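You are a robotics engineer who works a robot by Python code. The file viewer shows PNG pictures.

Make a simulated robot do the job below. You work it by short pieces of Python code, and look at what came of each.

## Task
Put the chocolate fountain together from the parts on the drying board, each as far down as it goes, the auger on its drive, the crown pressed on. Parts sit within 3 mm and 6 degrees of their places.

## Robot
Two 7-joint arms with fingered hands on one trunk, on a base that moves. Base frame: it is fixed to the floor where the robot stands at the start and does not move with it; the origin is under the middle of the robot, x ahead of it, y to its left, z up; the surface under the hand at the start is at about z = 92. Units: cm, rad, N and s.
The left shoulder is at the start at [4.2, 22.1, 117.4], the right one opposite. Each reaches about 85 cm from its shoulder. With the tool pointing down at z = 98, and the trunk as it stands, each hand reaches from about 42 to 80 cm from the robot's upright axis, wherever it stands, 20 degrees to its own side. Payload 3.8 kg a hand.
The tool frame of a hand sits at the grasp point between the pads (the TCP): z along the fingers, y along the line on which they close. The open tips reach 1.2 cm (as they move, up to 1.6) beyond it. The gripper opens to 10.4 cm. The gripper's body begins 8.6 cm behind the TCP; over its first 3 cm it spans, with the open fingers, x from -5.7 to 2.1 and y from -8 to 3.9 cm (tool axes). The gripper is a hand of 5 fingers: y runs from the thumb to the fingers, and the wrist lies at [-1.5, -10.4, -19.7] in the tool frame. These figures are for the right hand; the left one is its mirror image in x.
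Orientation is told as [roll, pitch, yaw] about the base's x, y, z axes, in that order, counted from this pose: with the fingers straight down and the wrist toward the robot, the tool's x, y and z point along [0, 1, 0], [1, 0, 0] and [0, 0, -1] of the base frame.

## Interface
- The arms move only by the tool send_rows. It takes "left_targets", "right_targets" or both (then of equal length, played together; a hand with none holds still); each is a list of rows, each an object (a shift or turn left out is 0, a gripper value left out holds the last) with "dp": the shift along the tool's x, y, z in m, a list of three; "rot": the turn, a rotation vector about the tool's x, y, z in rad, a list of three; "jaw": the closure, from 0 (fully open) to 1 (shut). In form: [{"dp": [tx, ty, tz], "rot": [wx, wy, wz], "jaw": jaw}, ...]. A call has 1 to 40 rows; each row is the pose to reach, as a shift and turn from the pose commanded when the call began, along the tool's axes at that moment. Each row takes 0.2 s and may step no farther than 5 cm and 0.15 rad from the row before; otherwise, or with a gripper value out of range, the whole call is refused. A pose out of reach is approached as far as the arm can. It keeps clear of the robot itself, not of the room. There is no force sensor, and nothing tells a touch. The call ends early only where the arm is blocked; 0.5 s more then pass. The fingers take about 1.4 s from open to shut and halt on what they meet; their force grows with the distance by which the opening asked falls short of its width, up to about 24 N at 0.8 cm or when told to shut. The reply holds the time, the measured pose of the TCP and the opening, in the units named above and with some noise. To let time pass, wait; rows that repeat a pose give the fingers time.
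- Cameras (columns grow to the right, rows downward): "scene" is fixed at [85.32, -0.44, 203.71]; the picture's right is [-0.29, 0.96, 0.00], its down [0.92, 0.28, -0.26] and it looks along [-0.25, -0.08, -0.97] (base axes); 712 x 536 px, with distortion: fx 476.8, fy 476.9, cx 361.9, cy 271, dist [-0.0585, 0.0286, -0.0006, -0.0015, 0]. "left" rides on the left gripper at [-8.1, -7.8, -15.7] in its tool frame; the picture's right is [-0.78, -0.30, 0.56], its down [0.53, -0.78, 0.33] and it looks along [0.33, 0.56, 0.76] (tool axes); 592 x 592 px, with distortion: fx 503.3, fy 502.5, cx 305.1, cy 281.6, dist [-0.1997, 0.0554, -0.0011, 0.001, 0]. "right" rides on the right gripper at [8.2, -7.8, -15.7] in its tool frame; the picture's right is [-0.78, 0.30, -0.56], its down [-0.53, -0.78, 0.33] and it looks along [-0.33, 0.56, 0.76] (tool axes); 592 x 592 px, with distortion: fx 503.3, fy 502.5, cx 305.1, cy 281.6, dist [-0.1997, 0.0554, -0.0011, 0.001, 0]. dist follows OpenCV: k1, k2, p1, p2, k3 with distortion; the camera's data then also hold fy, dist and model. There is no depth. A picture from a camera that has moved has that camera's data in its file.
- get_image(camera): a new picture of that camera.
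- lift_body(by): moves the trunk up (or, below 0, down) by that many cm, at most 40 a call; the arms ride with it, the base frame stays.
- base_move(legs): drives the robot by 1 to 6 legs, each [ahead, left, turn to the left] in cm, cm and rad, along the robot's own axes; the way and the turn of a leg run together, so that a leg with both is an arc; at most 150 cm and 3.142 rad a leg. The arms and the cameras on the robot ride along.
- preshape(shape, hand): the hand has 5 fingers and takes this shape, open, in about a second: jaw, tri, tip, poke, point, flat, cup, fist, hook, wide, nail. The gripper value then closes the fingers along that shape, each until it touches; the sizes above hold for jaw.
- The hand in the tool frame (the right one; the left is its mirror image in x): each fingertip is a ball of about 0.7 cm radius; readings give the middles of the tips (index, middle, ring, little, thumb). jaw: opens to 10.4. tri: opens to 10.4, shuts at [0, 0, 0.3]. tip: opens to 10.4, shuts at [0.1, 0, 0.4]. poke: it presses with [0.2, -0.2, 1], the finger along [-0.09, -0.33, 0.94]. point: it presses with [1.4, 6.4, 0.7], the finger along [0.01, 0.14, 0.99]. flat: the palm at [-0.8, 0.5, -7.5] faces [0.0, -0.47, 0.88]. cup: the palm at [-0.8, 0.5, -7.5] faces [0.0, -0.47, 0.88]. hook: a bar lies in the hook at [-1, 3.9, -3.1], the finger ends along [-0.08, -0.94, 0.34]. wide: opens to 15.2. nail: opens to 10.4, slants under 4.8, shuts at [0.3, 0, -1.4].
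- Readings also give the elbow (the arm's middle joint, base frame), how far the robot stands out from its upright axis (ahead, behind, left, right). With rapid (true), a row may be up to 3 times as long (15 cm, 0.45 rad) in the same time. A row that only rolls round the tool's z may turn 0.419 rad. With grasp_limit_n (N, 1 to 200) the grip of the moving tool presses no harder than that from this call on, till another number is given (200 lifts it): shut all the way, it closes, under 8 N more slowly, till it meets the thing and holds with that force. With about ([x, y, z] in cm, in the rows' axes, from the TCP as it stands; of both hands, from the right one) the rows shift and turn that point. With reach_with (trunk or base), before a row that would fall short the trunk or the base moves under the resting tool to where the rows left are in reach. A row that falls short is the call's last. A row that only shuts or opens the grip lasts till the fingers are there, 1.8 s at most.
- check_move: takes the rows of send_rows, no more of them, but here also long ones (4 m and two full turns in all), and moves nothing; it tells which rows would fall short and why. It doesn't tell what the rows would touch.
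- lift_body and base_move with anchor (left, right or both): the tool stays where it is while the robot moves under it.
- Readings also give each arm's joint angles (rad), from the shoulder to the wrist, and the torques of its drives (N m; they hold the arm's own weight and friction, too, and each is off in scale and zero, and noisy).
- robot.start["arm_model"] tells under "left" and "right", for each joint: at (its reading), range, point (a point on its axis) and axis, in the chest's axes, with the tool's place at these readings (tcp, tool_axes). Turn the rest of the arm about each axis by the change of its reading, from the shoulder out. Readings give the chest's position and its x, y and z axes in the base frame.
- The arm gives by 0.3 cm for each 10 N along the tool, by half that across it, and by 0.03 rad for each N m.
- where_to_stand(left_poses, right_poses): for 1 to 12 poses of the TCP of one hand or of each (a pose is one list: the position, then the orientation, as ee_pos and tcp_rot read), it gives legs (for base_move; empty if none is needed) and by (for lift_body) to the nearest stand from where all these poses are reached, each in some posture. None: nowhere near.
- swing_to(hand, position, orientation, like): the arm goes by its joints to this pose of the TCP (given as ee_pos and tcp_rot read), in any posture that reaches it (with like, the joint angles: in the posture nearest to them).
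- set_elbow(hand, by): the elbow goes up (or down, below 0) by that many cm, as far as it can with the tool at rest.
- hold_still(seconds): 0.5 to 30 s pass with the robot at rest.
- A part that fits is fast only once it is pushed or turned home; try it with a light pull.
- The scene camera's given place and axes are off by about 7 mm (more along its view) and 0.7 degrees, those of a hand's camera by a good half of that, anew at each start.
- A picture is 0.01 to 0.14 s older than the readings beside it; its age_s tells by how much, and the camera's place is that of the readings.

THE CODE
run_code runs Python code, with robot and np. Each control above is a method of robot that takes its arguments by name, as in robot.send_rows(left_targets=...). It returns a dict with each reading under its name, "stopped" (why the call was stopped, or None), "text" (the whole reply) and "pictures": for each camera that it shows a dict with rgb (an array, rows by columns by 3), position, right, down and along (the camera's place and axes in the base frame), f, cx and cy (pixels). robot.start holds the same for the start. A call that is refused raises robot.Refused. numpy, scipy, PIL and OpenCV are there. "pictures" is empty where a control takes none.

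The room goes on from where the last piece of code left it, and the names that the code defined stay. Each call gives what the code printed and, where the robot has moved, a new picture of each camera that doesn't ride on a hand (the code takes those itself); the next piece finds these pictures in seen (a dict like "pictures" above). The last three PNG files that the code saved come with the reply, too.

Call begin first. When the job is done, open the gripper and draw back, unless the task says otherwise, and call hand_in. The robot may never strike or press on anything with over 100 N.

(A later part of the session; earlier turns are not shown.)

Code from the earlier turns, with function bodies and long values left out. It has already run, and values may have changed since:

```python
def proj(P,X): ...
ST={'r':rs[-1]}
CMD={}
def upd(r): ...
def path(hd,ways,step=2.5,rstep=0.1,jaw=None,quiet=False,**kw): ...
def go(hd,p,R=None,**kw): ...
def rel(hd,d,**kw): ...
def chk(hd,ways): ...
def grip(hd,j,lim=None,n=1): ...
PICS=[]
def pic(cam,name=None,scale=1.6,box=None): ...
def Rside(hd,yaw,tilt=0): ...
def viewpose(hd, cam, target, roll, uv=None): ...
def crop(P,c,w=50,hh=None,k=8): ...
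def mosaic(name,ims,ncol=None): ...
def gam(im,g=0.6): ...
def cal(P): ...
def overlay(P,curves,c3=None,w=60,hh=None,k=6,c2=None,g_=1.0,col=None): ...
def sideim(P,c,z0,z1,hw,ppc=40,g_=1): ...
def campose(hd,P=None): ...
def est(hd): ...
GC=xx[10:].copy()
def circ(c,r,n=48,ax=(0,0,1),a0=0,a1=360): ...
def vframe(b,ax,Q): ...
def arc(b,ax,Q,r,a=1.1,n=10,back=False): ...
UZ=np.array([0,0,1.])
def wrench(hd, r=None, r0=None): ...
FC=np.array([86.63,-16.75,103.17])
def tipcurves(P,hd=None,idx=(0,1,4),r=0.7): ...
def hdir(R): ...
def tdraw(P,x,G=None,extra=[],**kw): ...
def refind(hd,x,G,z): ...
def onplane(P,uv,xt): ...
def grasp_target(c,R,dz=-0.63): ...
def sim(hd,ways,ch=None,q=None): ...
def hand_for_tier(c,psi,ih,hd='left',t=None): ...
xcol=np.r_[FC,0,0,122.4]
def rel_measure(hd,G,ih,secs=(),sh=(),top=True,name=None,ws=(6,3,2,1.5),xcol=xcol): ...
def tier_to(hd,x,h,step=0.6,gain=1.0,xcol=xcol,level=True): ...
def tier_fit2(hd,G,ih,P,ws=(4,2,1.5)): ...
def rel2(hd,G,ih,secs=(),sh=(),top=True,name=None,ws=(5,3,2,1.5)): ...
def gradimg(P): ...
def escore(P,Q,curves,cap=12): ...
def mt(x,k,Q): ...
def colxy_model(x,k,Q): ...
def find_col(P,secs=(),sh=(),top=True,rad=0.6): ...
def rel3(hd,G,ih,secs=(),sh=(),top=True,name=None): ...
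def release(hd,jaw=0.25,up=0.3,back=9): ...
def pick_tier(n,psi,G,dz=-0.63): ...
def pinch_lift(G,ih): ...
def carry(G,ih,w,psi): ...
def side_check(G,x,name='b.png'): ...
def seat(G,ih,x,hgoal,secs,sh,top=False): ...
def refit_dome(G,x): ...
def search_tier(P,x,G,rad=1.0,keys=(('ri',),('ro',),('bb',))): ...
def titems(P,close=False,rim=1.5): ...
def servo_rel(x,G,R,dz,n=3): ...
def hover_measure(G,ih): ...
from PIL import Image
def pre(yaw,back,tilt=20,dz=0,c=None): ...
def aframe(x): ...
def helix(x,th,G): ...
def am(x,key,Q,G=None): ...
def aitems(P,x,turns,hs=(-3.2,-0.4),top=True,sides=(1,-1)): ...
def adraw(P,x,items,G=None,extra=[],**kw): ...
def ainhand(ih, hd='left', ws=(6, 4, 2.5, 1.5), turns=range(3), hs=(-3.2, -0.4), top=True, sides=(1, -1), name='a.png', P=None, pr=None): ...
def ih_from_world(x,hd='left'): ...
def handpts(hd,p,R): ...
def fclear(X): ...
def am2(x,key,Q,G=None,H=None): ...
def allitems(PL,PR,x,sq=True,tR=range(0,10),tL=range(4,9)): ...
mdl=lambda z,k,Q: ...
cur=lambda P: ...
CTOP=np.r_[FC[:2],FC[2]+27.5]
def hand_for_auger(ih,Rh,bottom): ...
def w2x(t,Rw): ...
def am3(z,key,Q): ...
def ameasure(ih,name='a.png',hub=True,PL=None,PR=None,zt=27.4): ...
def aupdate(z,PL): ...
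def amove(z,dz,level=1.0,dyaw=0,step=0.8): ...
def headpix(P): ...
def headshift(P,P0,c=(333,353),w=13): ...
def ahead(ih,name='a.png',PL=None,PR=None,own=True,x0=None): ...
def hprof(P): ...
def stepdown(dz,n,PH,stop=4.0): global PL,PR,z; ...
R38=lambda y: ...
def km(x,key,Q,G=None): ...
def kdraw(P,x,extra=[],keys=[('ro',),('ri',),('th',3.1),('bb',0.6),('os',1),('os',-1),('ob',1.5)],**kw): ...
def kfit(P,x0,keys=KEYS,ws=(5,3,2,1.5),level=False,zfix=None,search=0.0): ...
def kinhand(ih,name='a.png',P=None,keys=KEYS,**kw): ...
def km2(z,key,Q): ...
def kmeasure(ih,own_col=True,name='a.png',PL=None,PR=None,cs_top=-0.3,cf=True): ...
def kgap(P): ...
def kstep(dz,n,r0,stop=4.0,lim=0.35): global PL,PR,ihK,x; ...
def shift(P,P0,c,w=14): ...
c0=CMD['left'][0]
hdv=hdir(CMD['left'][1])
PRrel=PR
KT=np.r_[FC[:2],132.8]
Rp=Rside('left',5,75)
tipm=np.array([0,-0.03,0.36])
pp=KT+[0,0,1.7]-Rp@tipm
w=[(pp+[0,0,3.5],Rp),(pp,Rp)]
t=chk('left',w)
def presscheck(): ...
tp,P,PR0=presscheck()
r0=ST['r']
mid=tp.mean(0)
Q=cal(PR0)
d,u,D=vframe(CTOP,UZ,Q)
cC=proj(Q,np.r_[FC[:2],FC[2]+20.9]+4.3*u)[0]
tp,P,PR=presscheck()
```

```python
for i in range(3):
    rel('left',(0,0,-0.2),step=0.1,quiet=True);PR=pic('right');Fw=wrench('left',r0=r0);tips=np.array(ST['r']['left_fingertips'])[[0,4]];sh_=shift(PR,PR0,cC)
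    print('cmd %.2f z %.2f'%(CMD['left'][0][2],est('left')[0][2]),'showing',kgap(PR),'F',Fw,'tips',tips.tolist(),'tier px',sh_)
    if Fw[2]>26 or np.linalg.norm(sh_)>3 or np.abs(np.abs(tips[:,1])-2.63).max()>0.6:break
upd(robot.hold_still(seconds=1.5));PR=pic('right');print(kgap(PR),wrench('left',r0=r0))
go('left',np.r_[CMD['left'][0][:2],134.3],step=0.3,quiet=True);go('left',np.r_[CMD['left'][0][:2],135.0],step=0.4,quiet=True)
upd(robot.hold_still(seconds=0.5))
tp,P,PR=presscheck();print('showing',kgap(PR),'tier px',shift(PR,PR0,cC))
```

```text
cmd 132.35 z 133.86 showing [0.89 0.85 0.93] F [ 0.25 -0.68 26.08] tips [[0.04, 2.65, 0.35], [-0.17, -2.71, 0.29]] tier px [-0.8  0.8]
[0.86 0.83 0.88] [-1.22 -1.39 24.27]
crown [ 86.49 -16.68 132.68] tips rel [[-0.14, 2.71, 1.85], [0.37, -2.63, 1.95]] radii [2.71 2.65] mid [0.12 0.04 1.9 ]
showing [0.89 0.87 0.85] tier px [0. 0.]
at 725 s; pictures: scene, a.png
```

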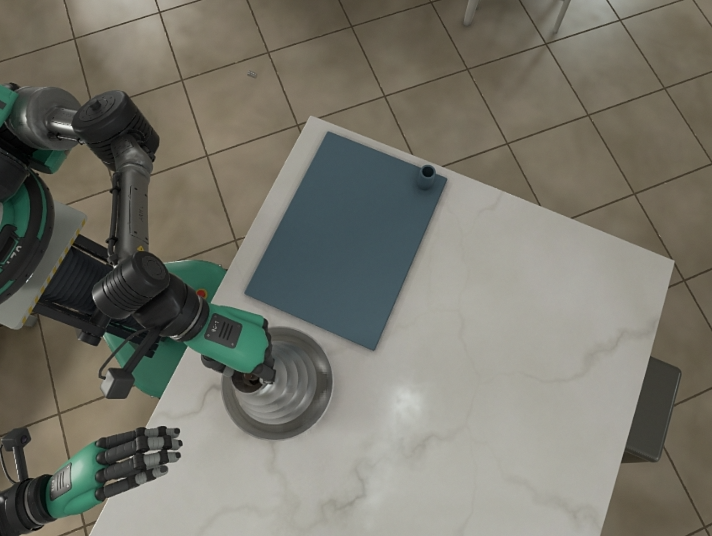

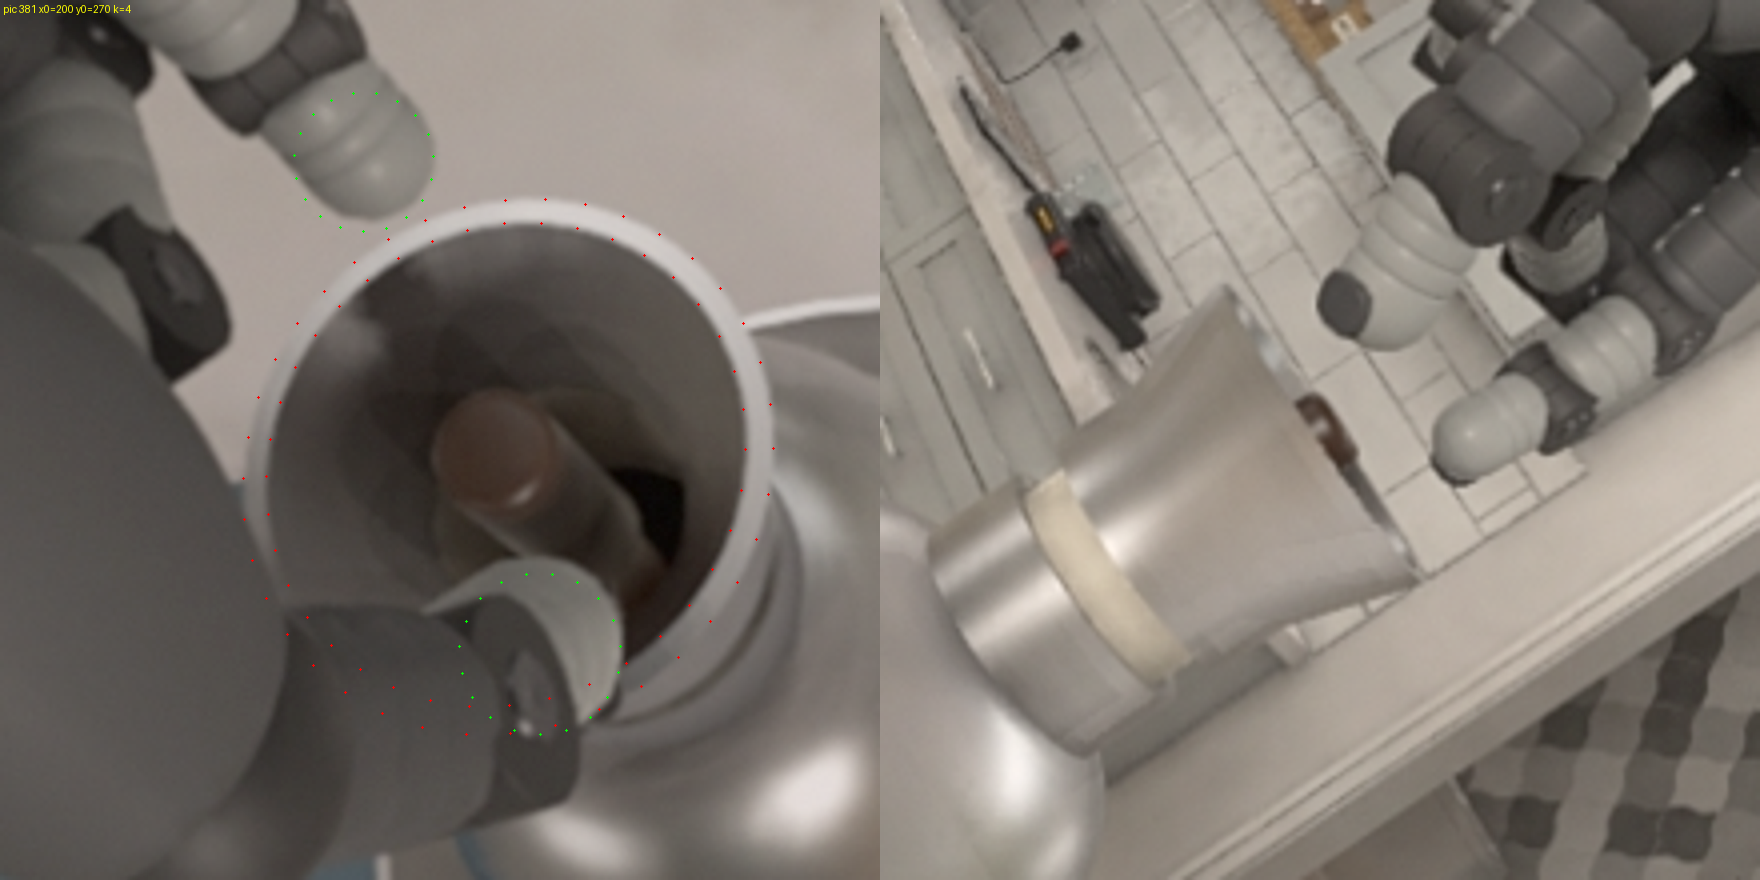

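```python
Ppress=(CMD['left'][0].copy(),CMD['left'][1].copy())
grip('left',0.3,lim=5)
rel('left',(-0.1,-0.03,-2.8),step=0.5,quiet=True);upd(robot.hold_still(seconds=0.5))
tp,P,PR1=presscheck()
grip('left',1-4.3/10.3,lim=5);upd(robot.hold_still(seconds=1.0))
PR=pic('right');r0=ST['r'];print('gripped: showing',kgap(PR),'tier px',shift(PR,PR1,cC),'z %.2f'%est('left')[0][2])
for i in range(4):
    rel('left',(0,0,0.15),step=0.1,quiet=True);PR=pic('right');Fw=wrench('left',r0=r0);g_=kgap(PR);sh_=shift(PR,PR1,cC)
    print('cmd %.2f z %.2f'%(CMD['left'][0][2],est('left')[0][2]),'showing',g_,'F',Fw,'gap',ST['r']['left_finger_gap'],'tier px',sh_)
    if g_.mean()>1.05 or Fw[2]<-6 or np.linalg.norm(sh_)>1.5:break
npull=i+1
tp,P,PR=presscheck()
rel('left',(0,0,-0.15*npull),step=0.1,quiet=True);grip('left',0.3)
PR=pic('right');print('released: showing',kgap(PR),'tier px',shift(PR,PR1,cC))
```

```text
gap 7.06 tips [[0.03, 4.29, 0.41], [0.89, -0.37, -4.67], [2.45, -0.69, -5.59], [3.73, -0.76, -6.26], [-0.02, -4.46, 0.28]]
crown [ 86.57 -16.53 132.77] tips rel [[-0.38, 4.33, -0.96], [0.41, -4.39, -0.81]] radii [4.34 4.41] mid [ 0.01 -0.03 -0.89]
gap 4.74 tips [[0.01, 2.94, 0.43], [0.92, -0.3, -5.64], [2.52, -0.67, -6.31], [3.66, -0.76, -6.87], [0.01, -3.08, 0.31]]
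gripped: showing [0.87 0.85 0.91] tier px [0.2 0. ] z 132.11
cmd 132.35 z 132.15 showing [0.88 0.85 0.88] F [ 0.38  0.32 -2.37] gap 4.74 tier px [ 0.2 -0.2]
cmd 132.50 z 132.29 showing [0.88 0.86 0.86] F [-0.05  0.68 -4.84] gap 4.72 tier px [ 0.2 -0.2]
cmd 132.65 z 132.38 showing [0.84 0.82 0.87] F [-0.23  1.03 -4.69] gap 4.72 tier px [0.4 0. ]
cmd 132.80 z 132.60 showing [0.84 0.85 0.89] F [-0.13  0.77 -4.5 ] gap 4.72 tier px [ 0.6 -0.2]
crown [ 86.49 -16.31 133.06] tips rel [[-0.23, 2.78, -0.87], [0.27, -3.21, -0.72]] radii [2.79 3.23] mid [ 0.02 -0.22 -0.8 ]
gap 7.28 tips [[-0.03, 4.21, 0.35], [0.8, -0.43, -4.69], [2.5, -0.58, -5.74], [3.68, -0.71, -6.35], [-0.04, -4.56, 0.24]]
released: showing [0.79 0.88 0.86] tier px [0. 0.]
at 736 s; pictures: scene, a.png
```

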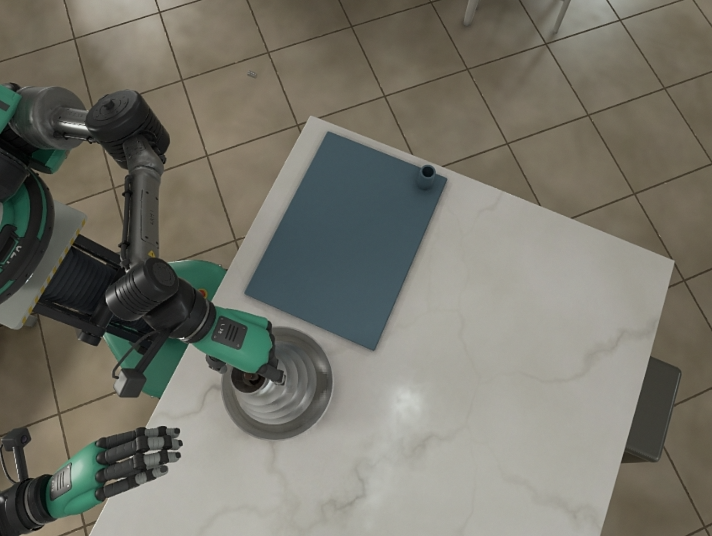

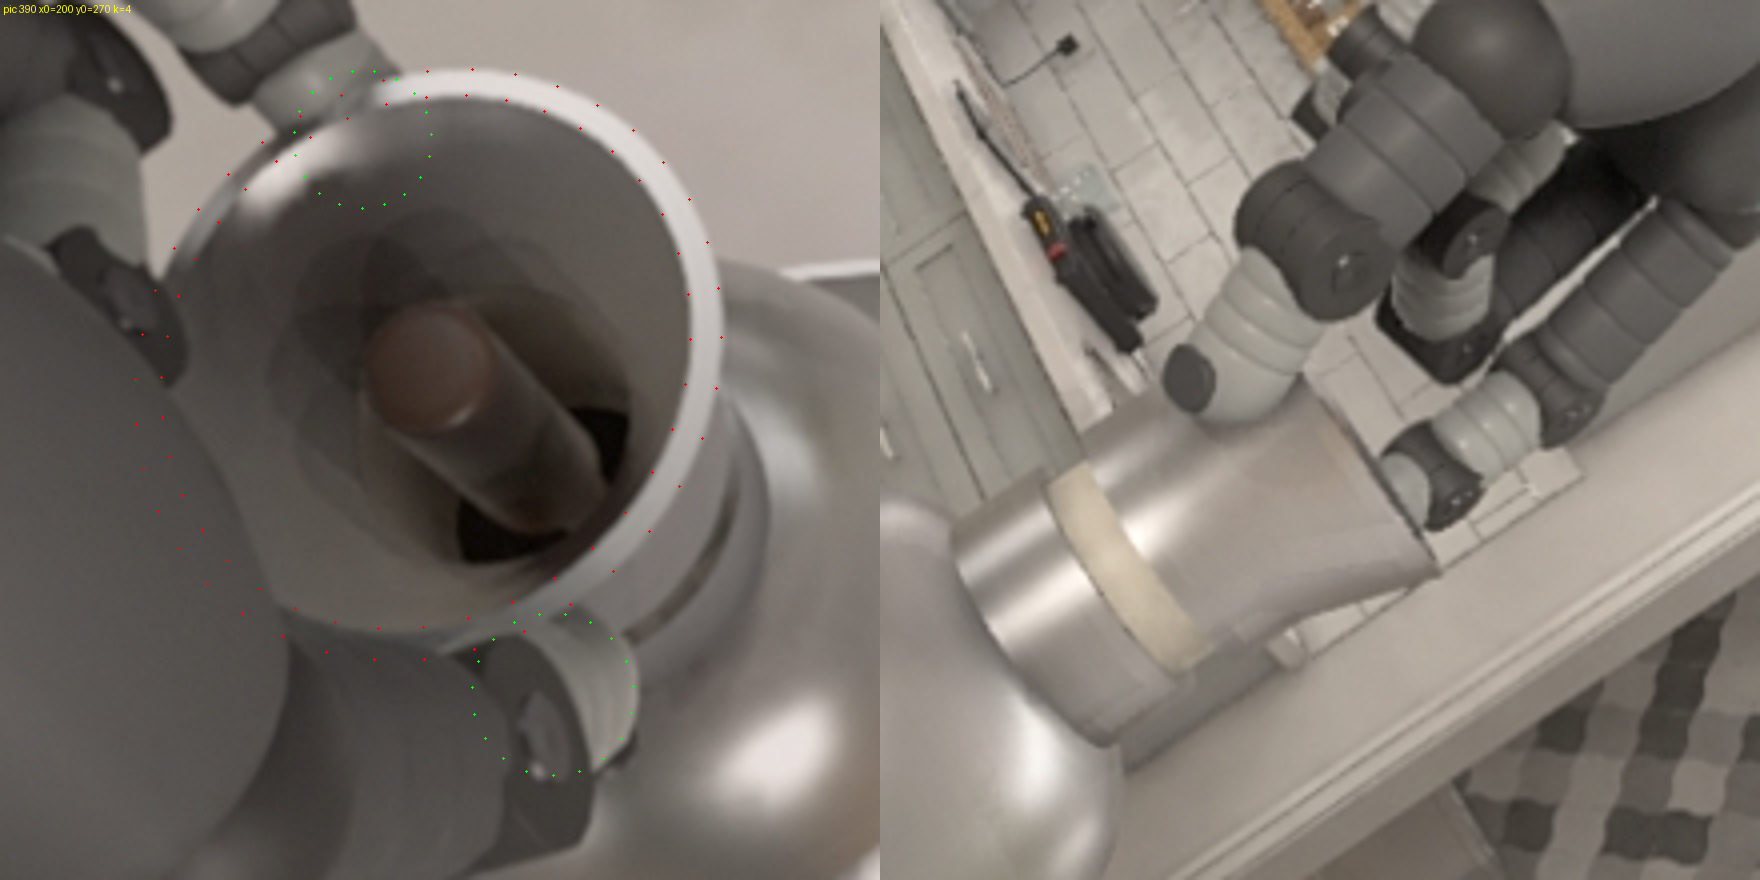

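```python
Ppull2=PICS[391] if PICS[391]['cam']=='right' else PICS[389]
cB=proj(cal(PR1),np.r_[FC[:2],FC[2]+25.3]-1.7*d)[0]
print('band px during pull',shift(Ppull2,PR1,cB,w=20),'after release',shift(PR,PR1,cB,w=20))
go('left',Ppress[0]+[-0.08,0,0],Ppress[1],step=0.5,quiet=True);grip('left',0.63,lim=200)
rel('left',(0,0,-0.7),step=0.3,quiet=True);upd(robot.hold_still(seconds=0.5));tp,P,PRx=presscheck();mid=tp.mean(0);r0=ST['r']
if np.linalg.norm(mid[:2])>0.08:rel('left',np.r_[-mid[:2],0],step=0.2,quiet=True)
for i in range(7):
    rel('left',(0,0,-0.25),step=0.125,quiet=True);PR=pic('right');Fw=wrench('left',r0=r0);tips=np.array(ST['r']['left_fingertips'])[[0,4]];sh_=shift(PR,PR1,cB,w=20)
    print('cmd %.2f z %.2f'%(CMD['left'][0][2],est('left')[0][2]),'showing',kgap(PR),'F',Fw,'band px',sh_)
    if Fw[2]>14 or np.linalg.norm(sh_)>3 or np.abs(np.abs(tips[:,1])-2.63).max()>0.6:break
upd(robot.hold_still(seconds=0.5))
go('left',np.r_[CMD['left'][0][:2],134.4],step=0.3,quiet=True);go('left',np.r_[CMD['left'][0][:2],138.5],step=1.0,quiet=True)
upd(robot.hold_still(seconds=0.5));PR=pic('right');print('final band px vs before pull',shift(PR,PR1,cB,w=20),'vs first release',shift(PR,PRrel,cB,w=20),kgap(PR))
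c=proj(cal(PRrel),CTOP-[0,0,1])[0]
mosaic('b.png',[gam(crop(P_,c,100,100,3)[0],0.8) for P_ in (PRrel,Ppull2,PR)])
```

```text
band px during pull [ 6.  -3.6] after release [ 0.  -0.2]
gap 3.83 tips [[-0.05, 2.58, 0.37], [0.8, -0.43, -4.69], [2.51, -0.67, -5.43], [3.59, -0.78, -6.27], [-0.01, -2.79, 0.25]]
crown [ 86.53 -16.57 132.69] tips rel [[-0.17, 2.64, 1.27], [0.25, -2.71, 1.39]] radii [2.65 2.72] mid [ 0.04 -0.04  1.33]
cmd 134.05 z 134.05 showing [0.96 0.86 0.92] F [ 0.14 -0.23  0.55] band px [-0.2 -0.2]
cmd 133.80 z 133.76 showing [0.88 0.83 0.82] F [ 0.57 -0.13  0.42] band px [0. 0.]
cmd 133.55 z 133.72 showing [0.89 0.84 0.88] F [-0.06 -0.43  3.15] band px [0.  0.4]
cmd 133.30 z 133.77 showing [0.89 0.87 0.89] F [ 0.33 -0.17  8.49] band px [0. 1.]
cmd 133.05 z 133.70 showing [0.9  0.84 0.89] F [ 1.14  1.42 12.41] band px [0. 1.]
cmd 132.80 z 133.66 showing [0.88 0.86 0.91] F [ 1.65  2.41 15.37] band px [0.  1.4]
final band px vs before pull [-0.2  0. ] vs first release [-0.4 -0.2] [0.87 0.85 0.89]
at 749 s; pictures: scene, a.png, b.png
```

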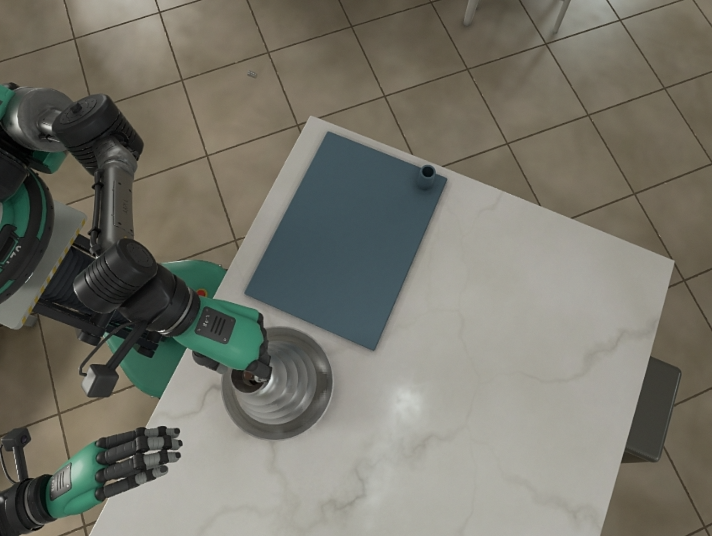

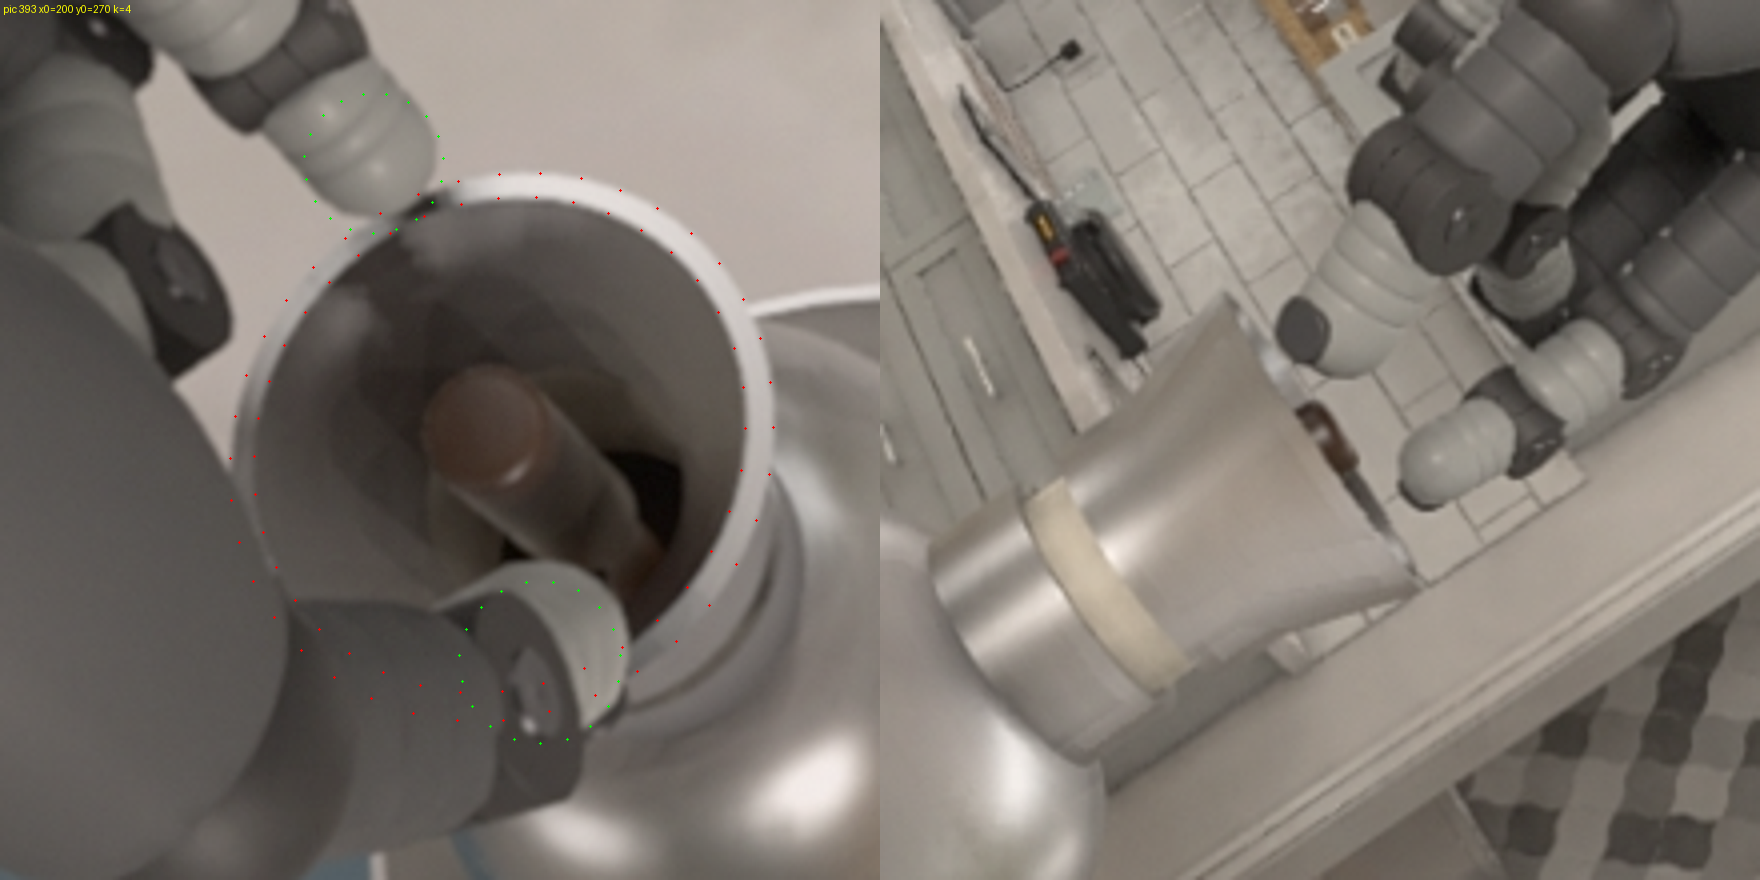

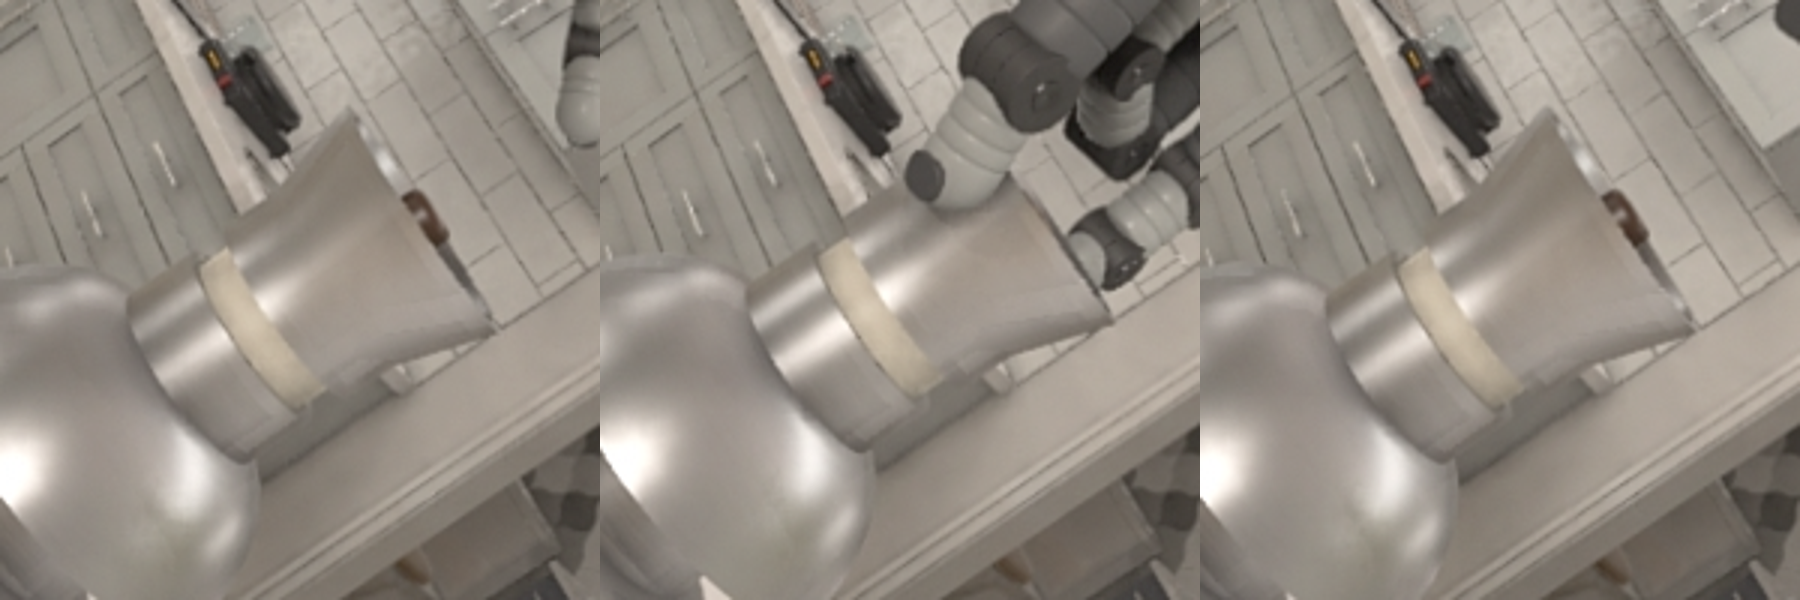

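```python
w=[(np.array([78,-20,142.]),Rside('left',10,60)),(np.array([62,-26,132.]),Rside('left',20,25))]
t=chk('left',w);print(t[:30])
if 'every row' in t:path('left',w,step=2,rstep=0.08,jaw=0.0)
grip('left',0.0,lim=200)
p,R=viewpose('right',np.array([114,-55,122.]),np.r_[FC[:2],115],-55,(150,200))
X=handpts('right',p,R);print('clear',fclear(X),p);t=chk('right',[(p,R)]);print(t[:30]);sim('right',[(p,R)])
if 'every row' in t and fclear(X)>12:path('right',[(p,R)],step=2,rstep=0.07,jaw=0.0)
upd(robot.hold_still(seconds=2))
PR=pic('right');PL=pic('left')
mosaic('a.png',[Image.fromarray(PL['rgb']).resize((850,850)),Image.fromarray(PR['rgb']).resize((850,850))])
sideim(PR,FC,100,136,13,ppc=28,g_=0.8).save('b.png')
```

```text
every row is in reach
left fin
left [61.9, -26.07, 132.0] [-1.128, 0.001, 1.917] gap 9.95 q [1.485, 1.513, -1.115, 2.168, 1.358, -0.686, 1.709] elbow [27.46, -65.88, 129.41] base [77.6, -78.12, 1.454] chest [77.54, -80.28, 128.62]
   err [-0.1  -0.07  0.  ] [-0.003, 0.006, -0.003]
gap 9.95 tips [[-0.04, 5.81, 0.24], [0.8, -0.43, -4.69], [2.51, -0.67, -5.43], [3.59, -0.78, -6.27], [-0.08, -5.97, 0.22]]
clear 19.081666376877845 [110.67 -36.   120.4 ]
every row is in reach
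right fi
  sim: worst mg 0.38 err 0.00 q [-0.1   0.81  0.49  2.14  1.82 -0.91 -1.04] elbow [121.97 -81.24 109.29] min elbow z 109
right [110.47, -35.9, 120.49] [-0.531, -0.743, 2.637] gap 9.53 q [-0.086, 0.799, 0.485, 2.143, 1.798, -0.916, -1.03] elbow [121.59, -81.1, 109.09] base [77.6, -78.12, 1.454] chest [77.51, -80.32, 128.62]
   err [-0.2   0.1   0.09] [-0.002, -0.0, -0.0]
at 759 s; pictures: scene, a.png, b.png
```

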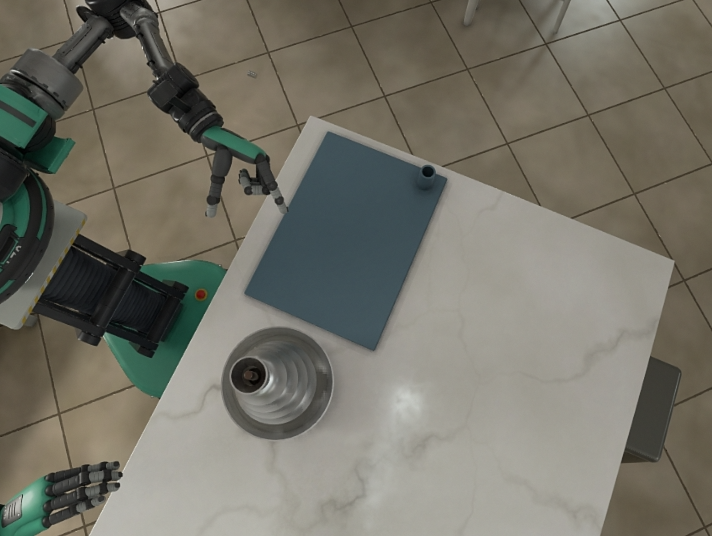

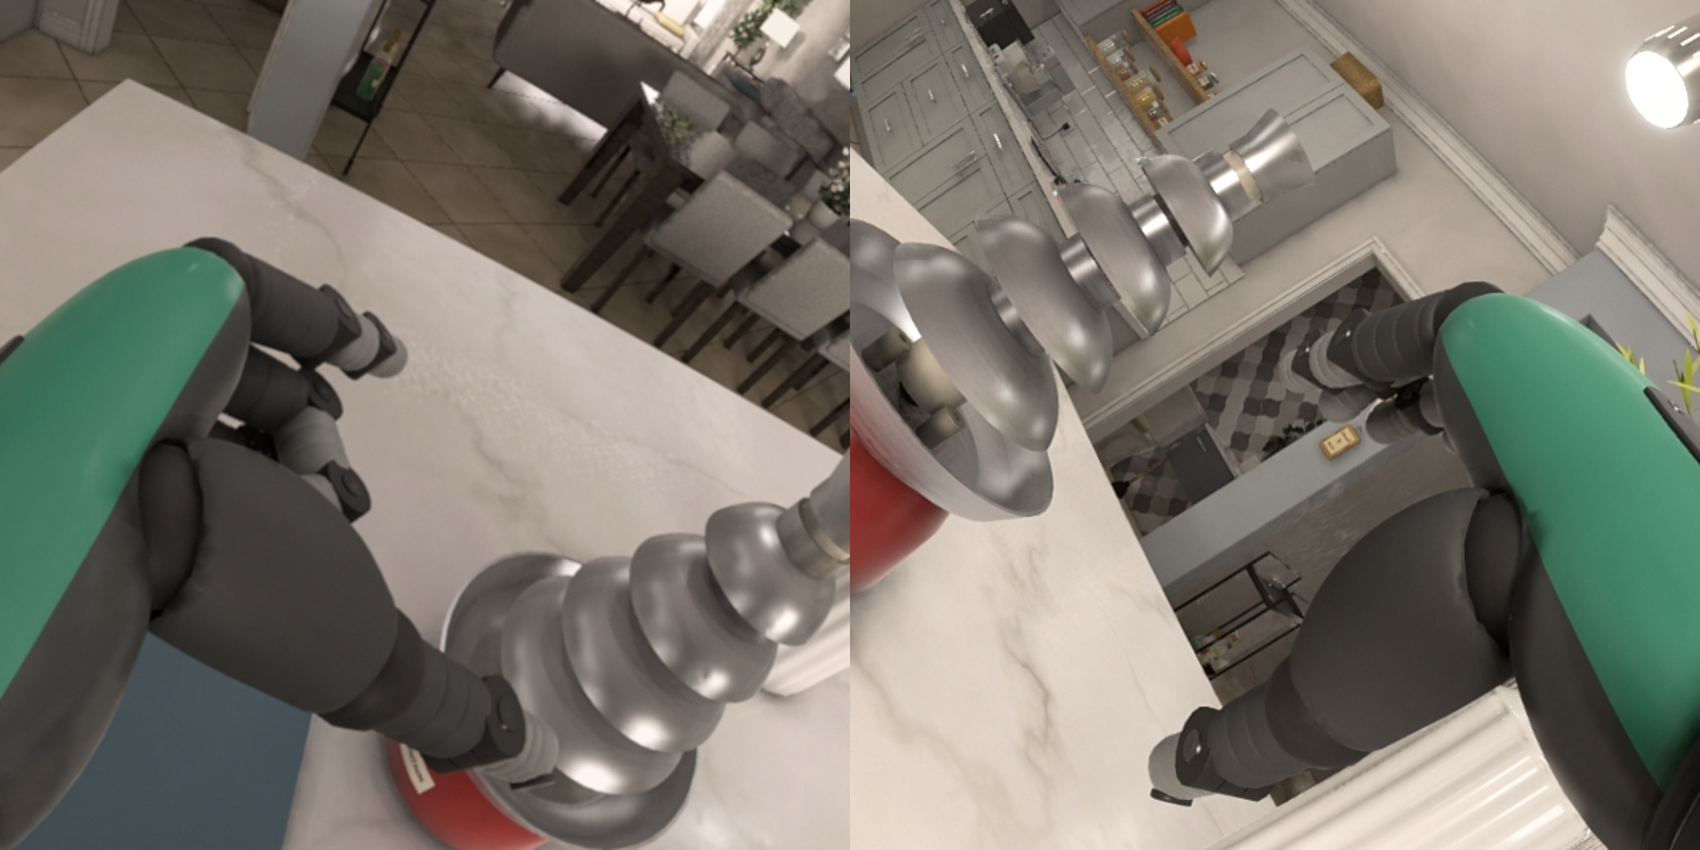

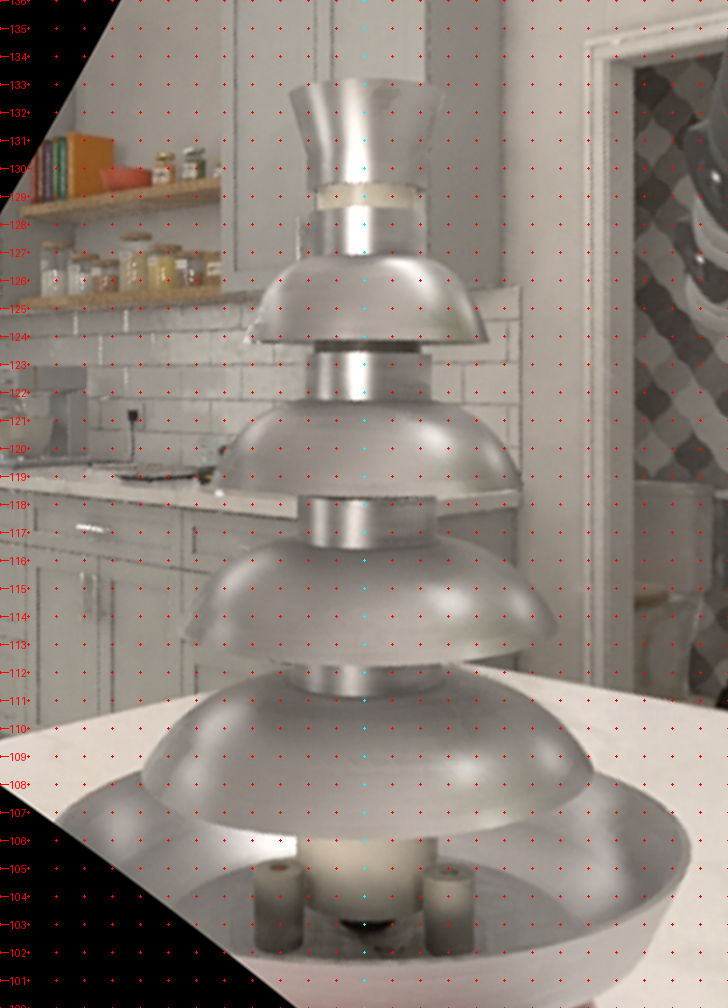

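```python
Q=cal(PR)
feet=[arc(c_,UZ,Q,GC[12],1.3,12) for c_ in circ(FC,GC[10],3,UZ,xcol[5],xcol[5]+240)]
im1=overlay(PR,[arc(FC,UZ,Q,1.04,1.3,12)]+[np.vstack(feet)],c3=FC+[0,0,0.8],w=50,hh=55,k=7,g_=0.5)
im2=gam(crop(PR,proj(Q,FC+[0,0,0.8])[0],50,55,7)[0],0.5)
mosaic('a.png',[im1,im2])
S0=robot.start['pictures']['scene']['rgb'];S1=robot.get_image(camera='scene')['pictures']['scene']['rgb']
mosaic('b.png',[Image.fromarray(S0),Image.fromarray(S1)])
```

```text
at 761 s; pictures: a.png, b.png
```

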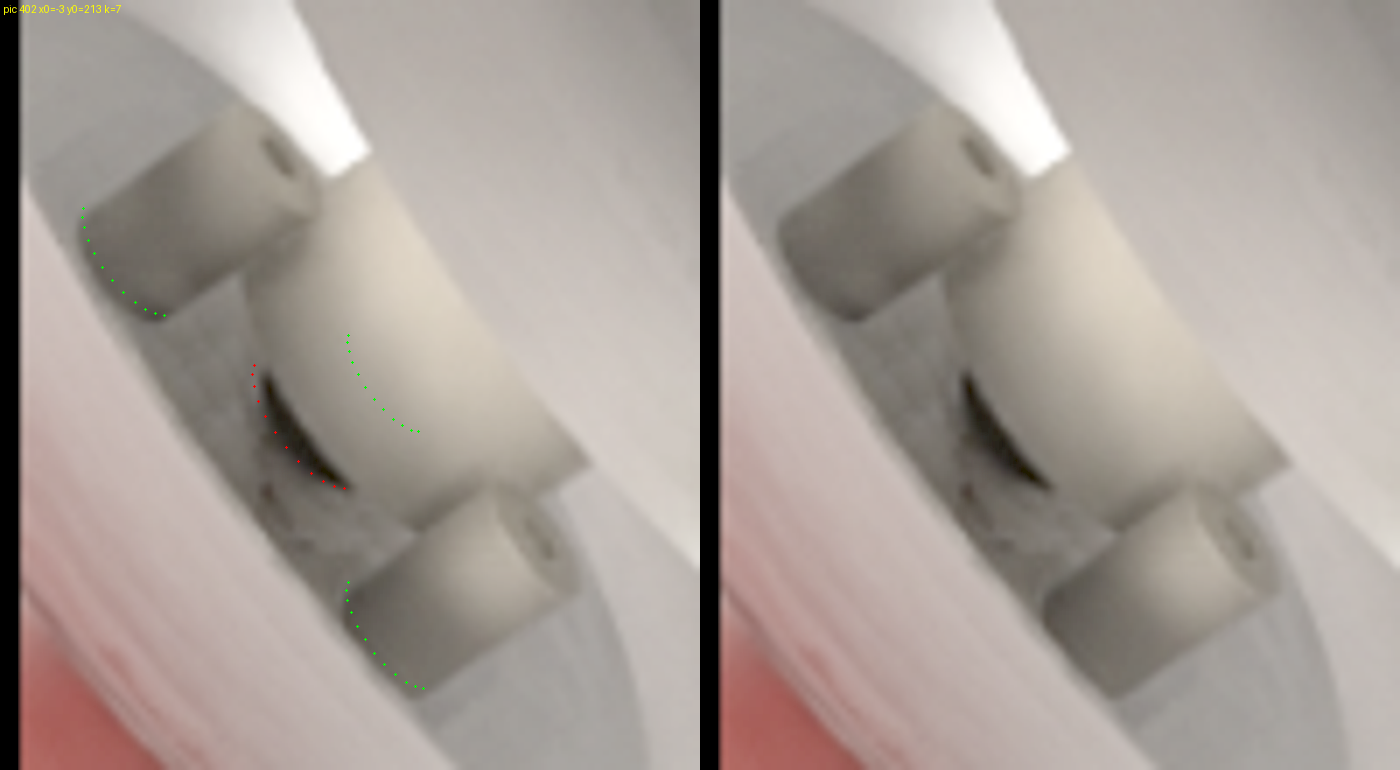

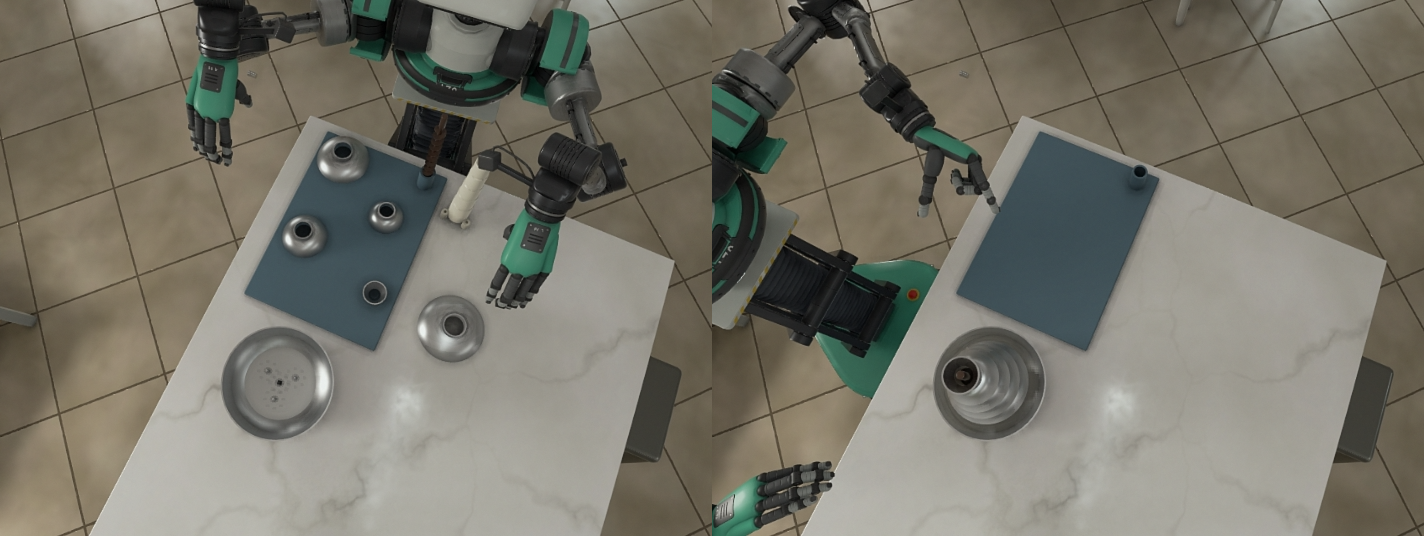

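Request:
hand_in()

```text
Handed in.
```

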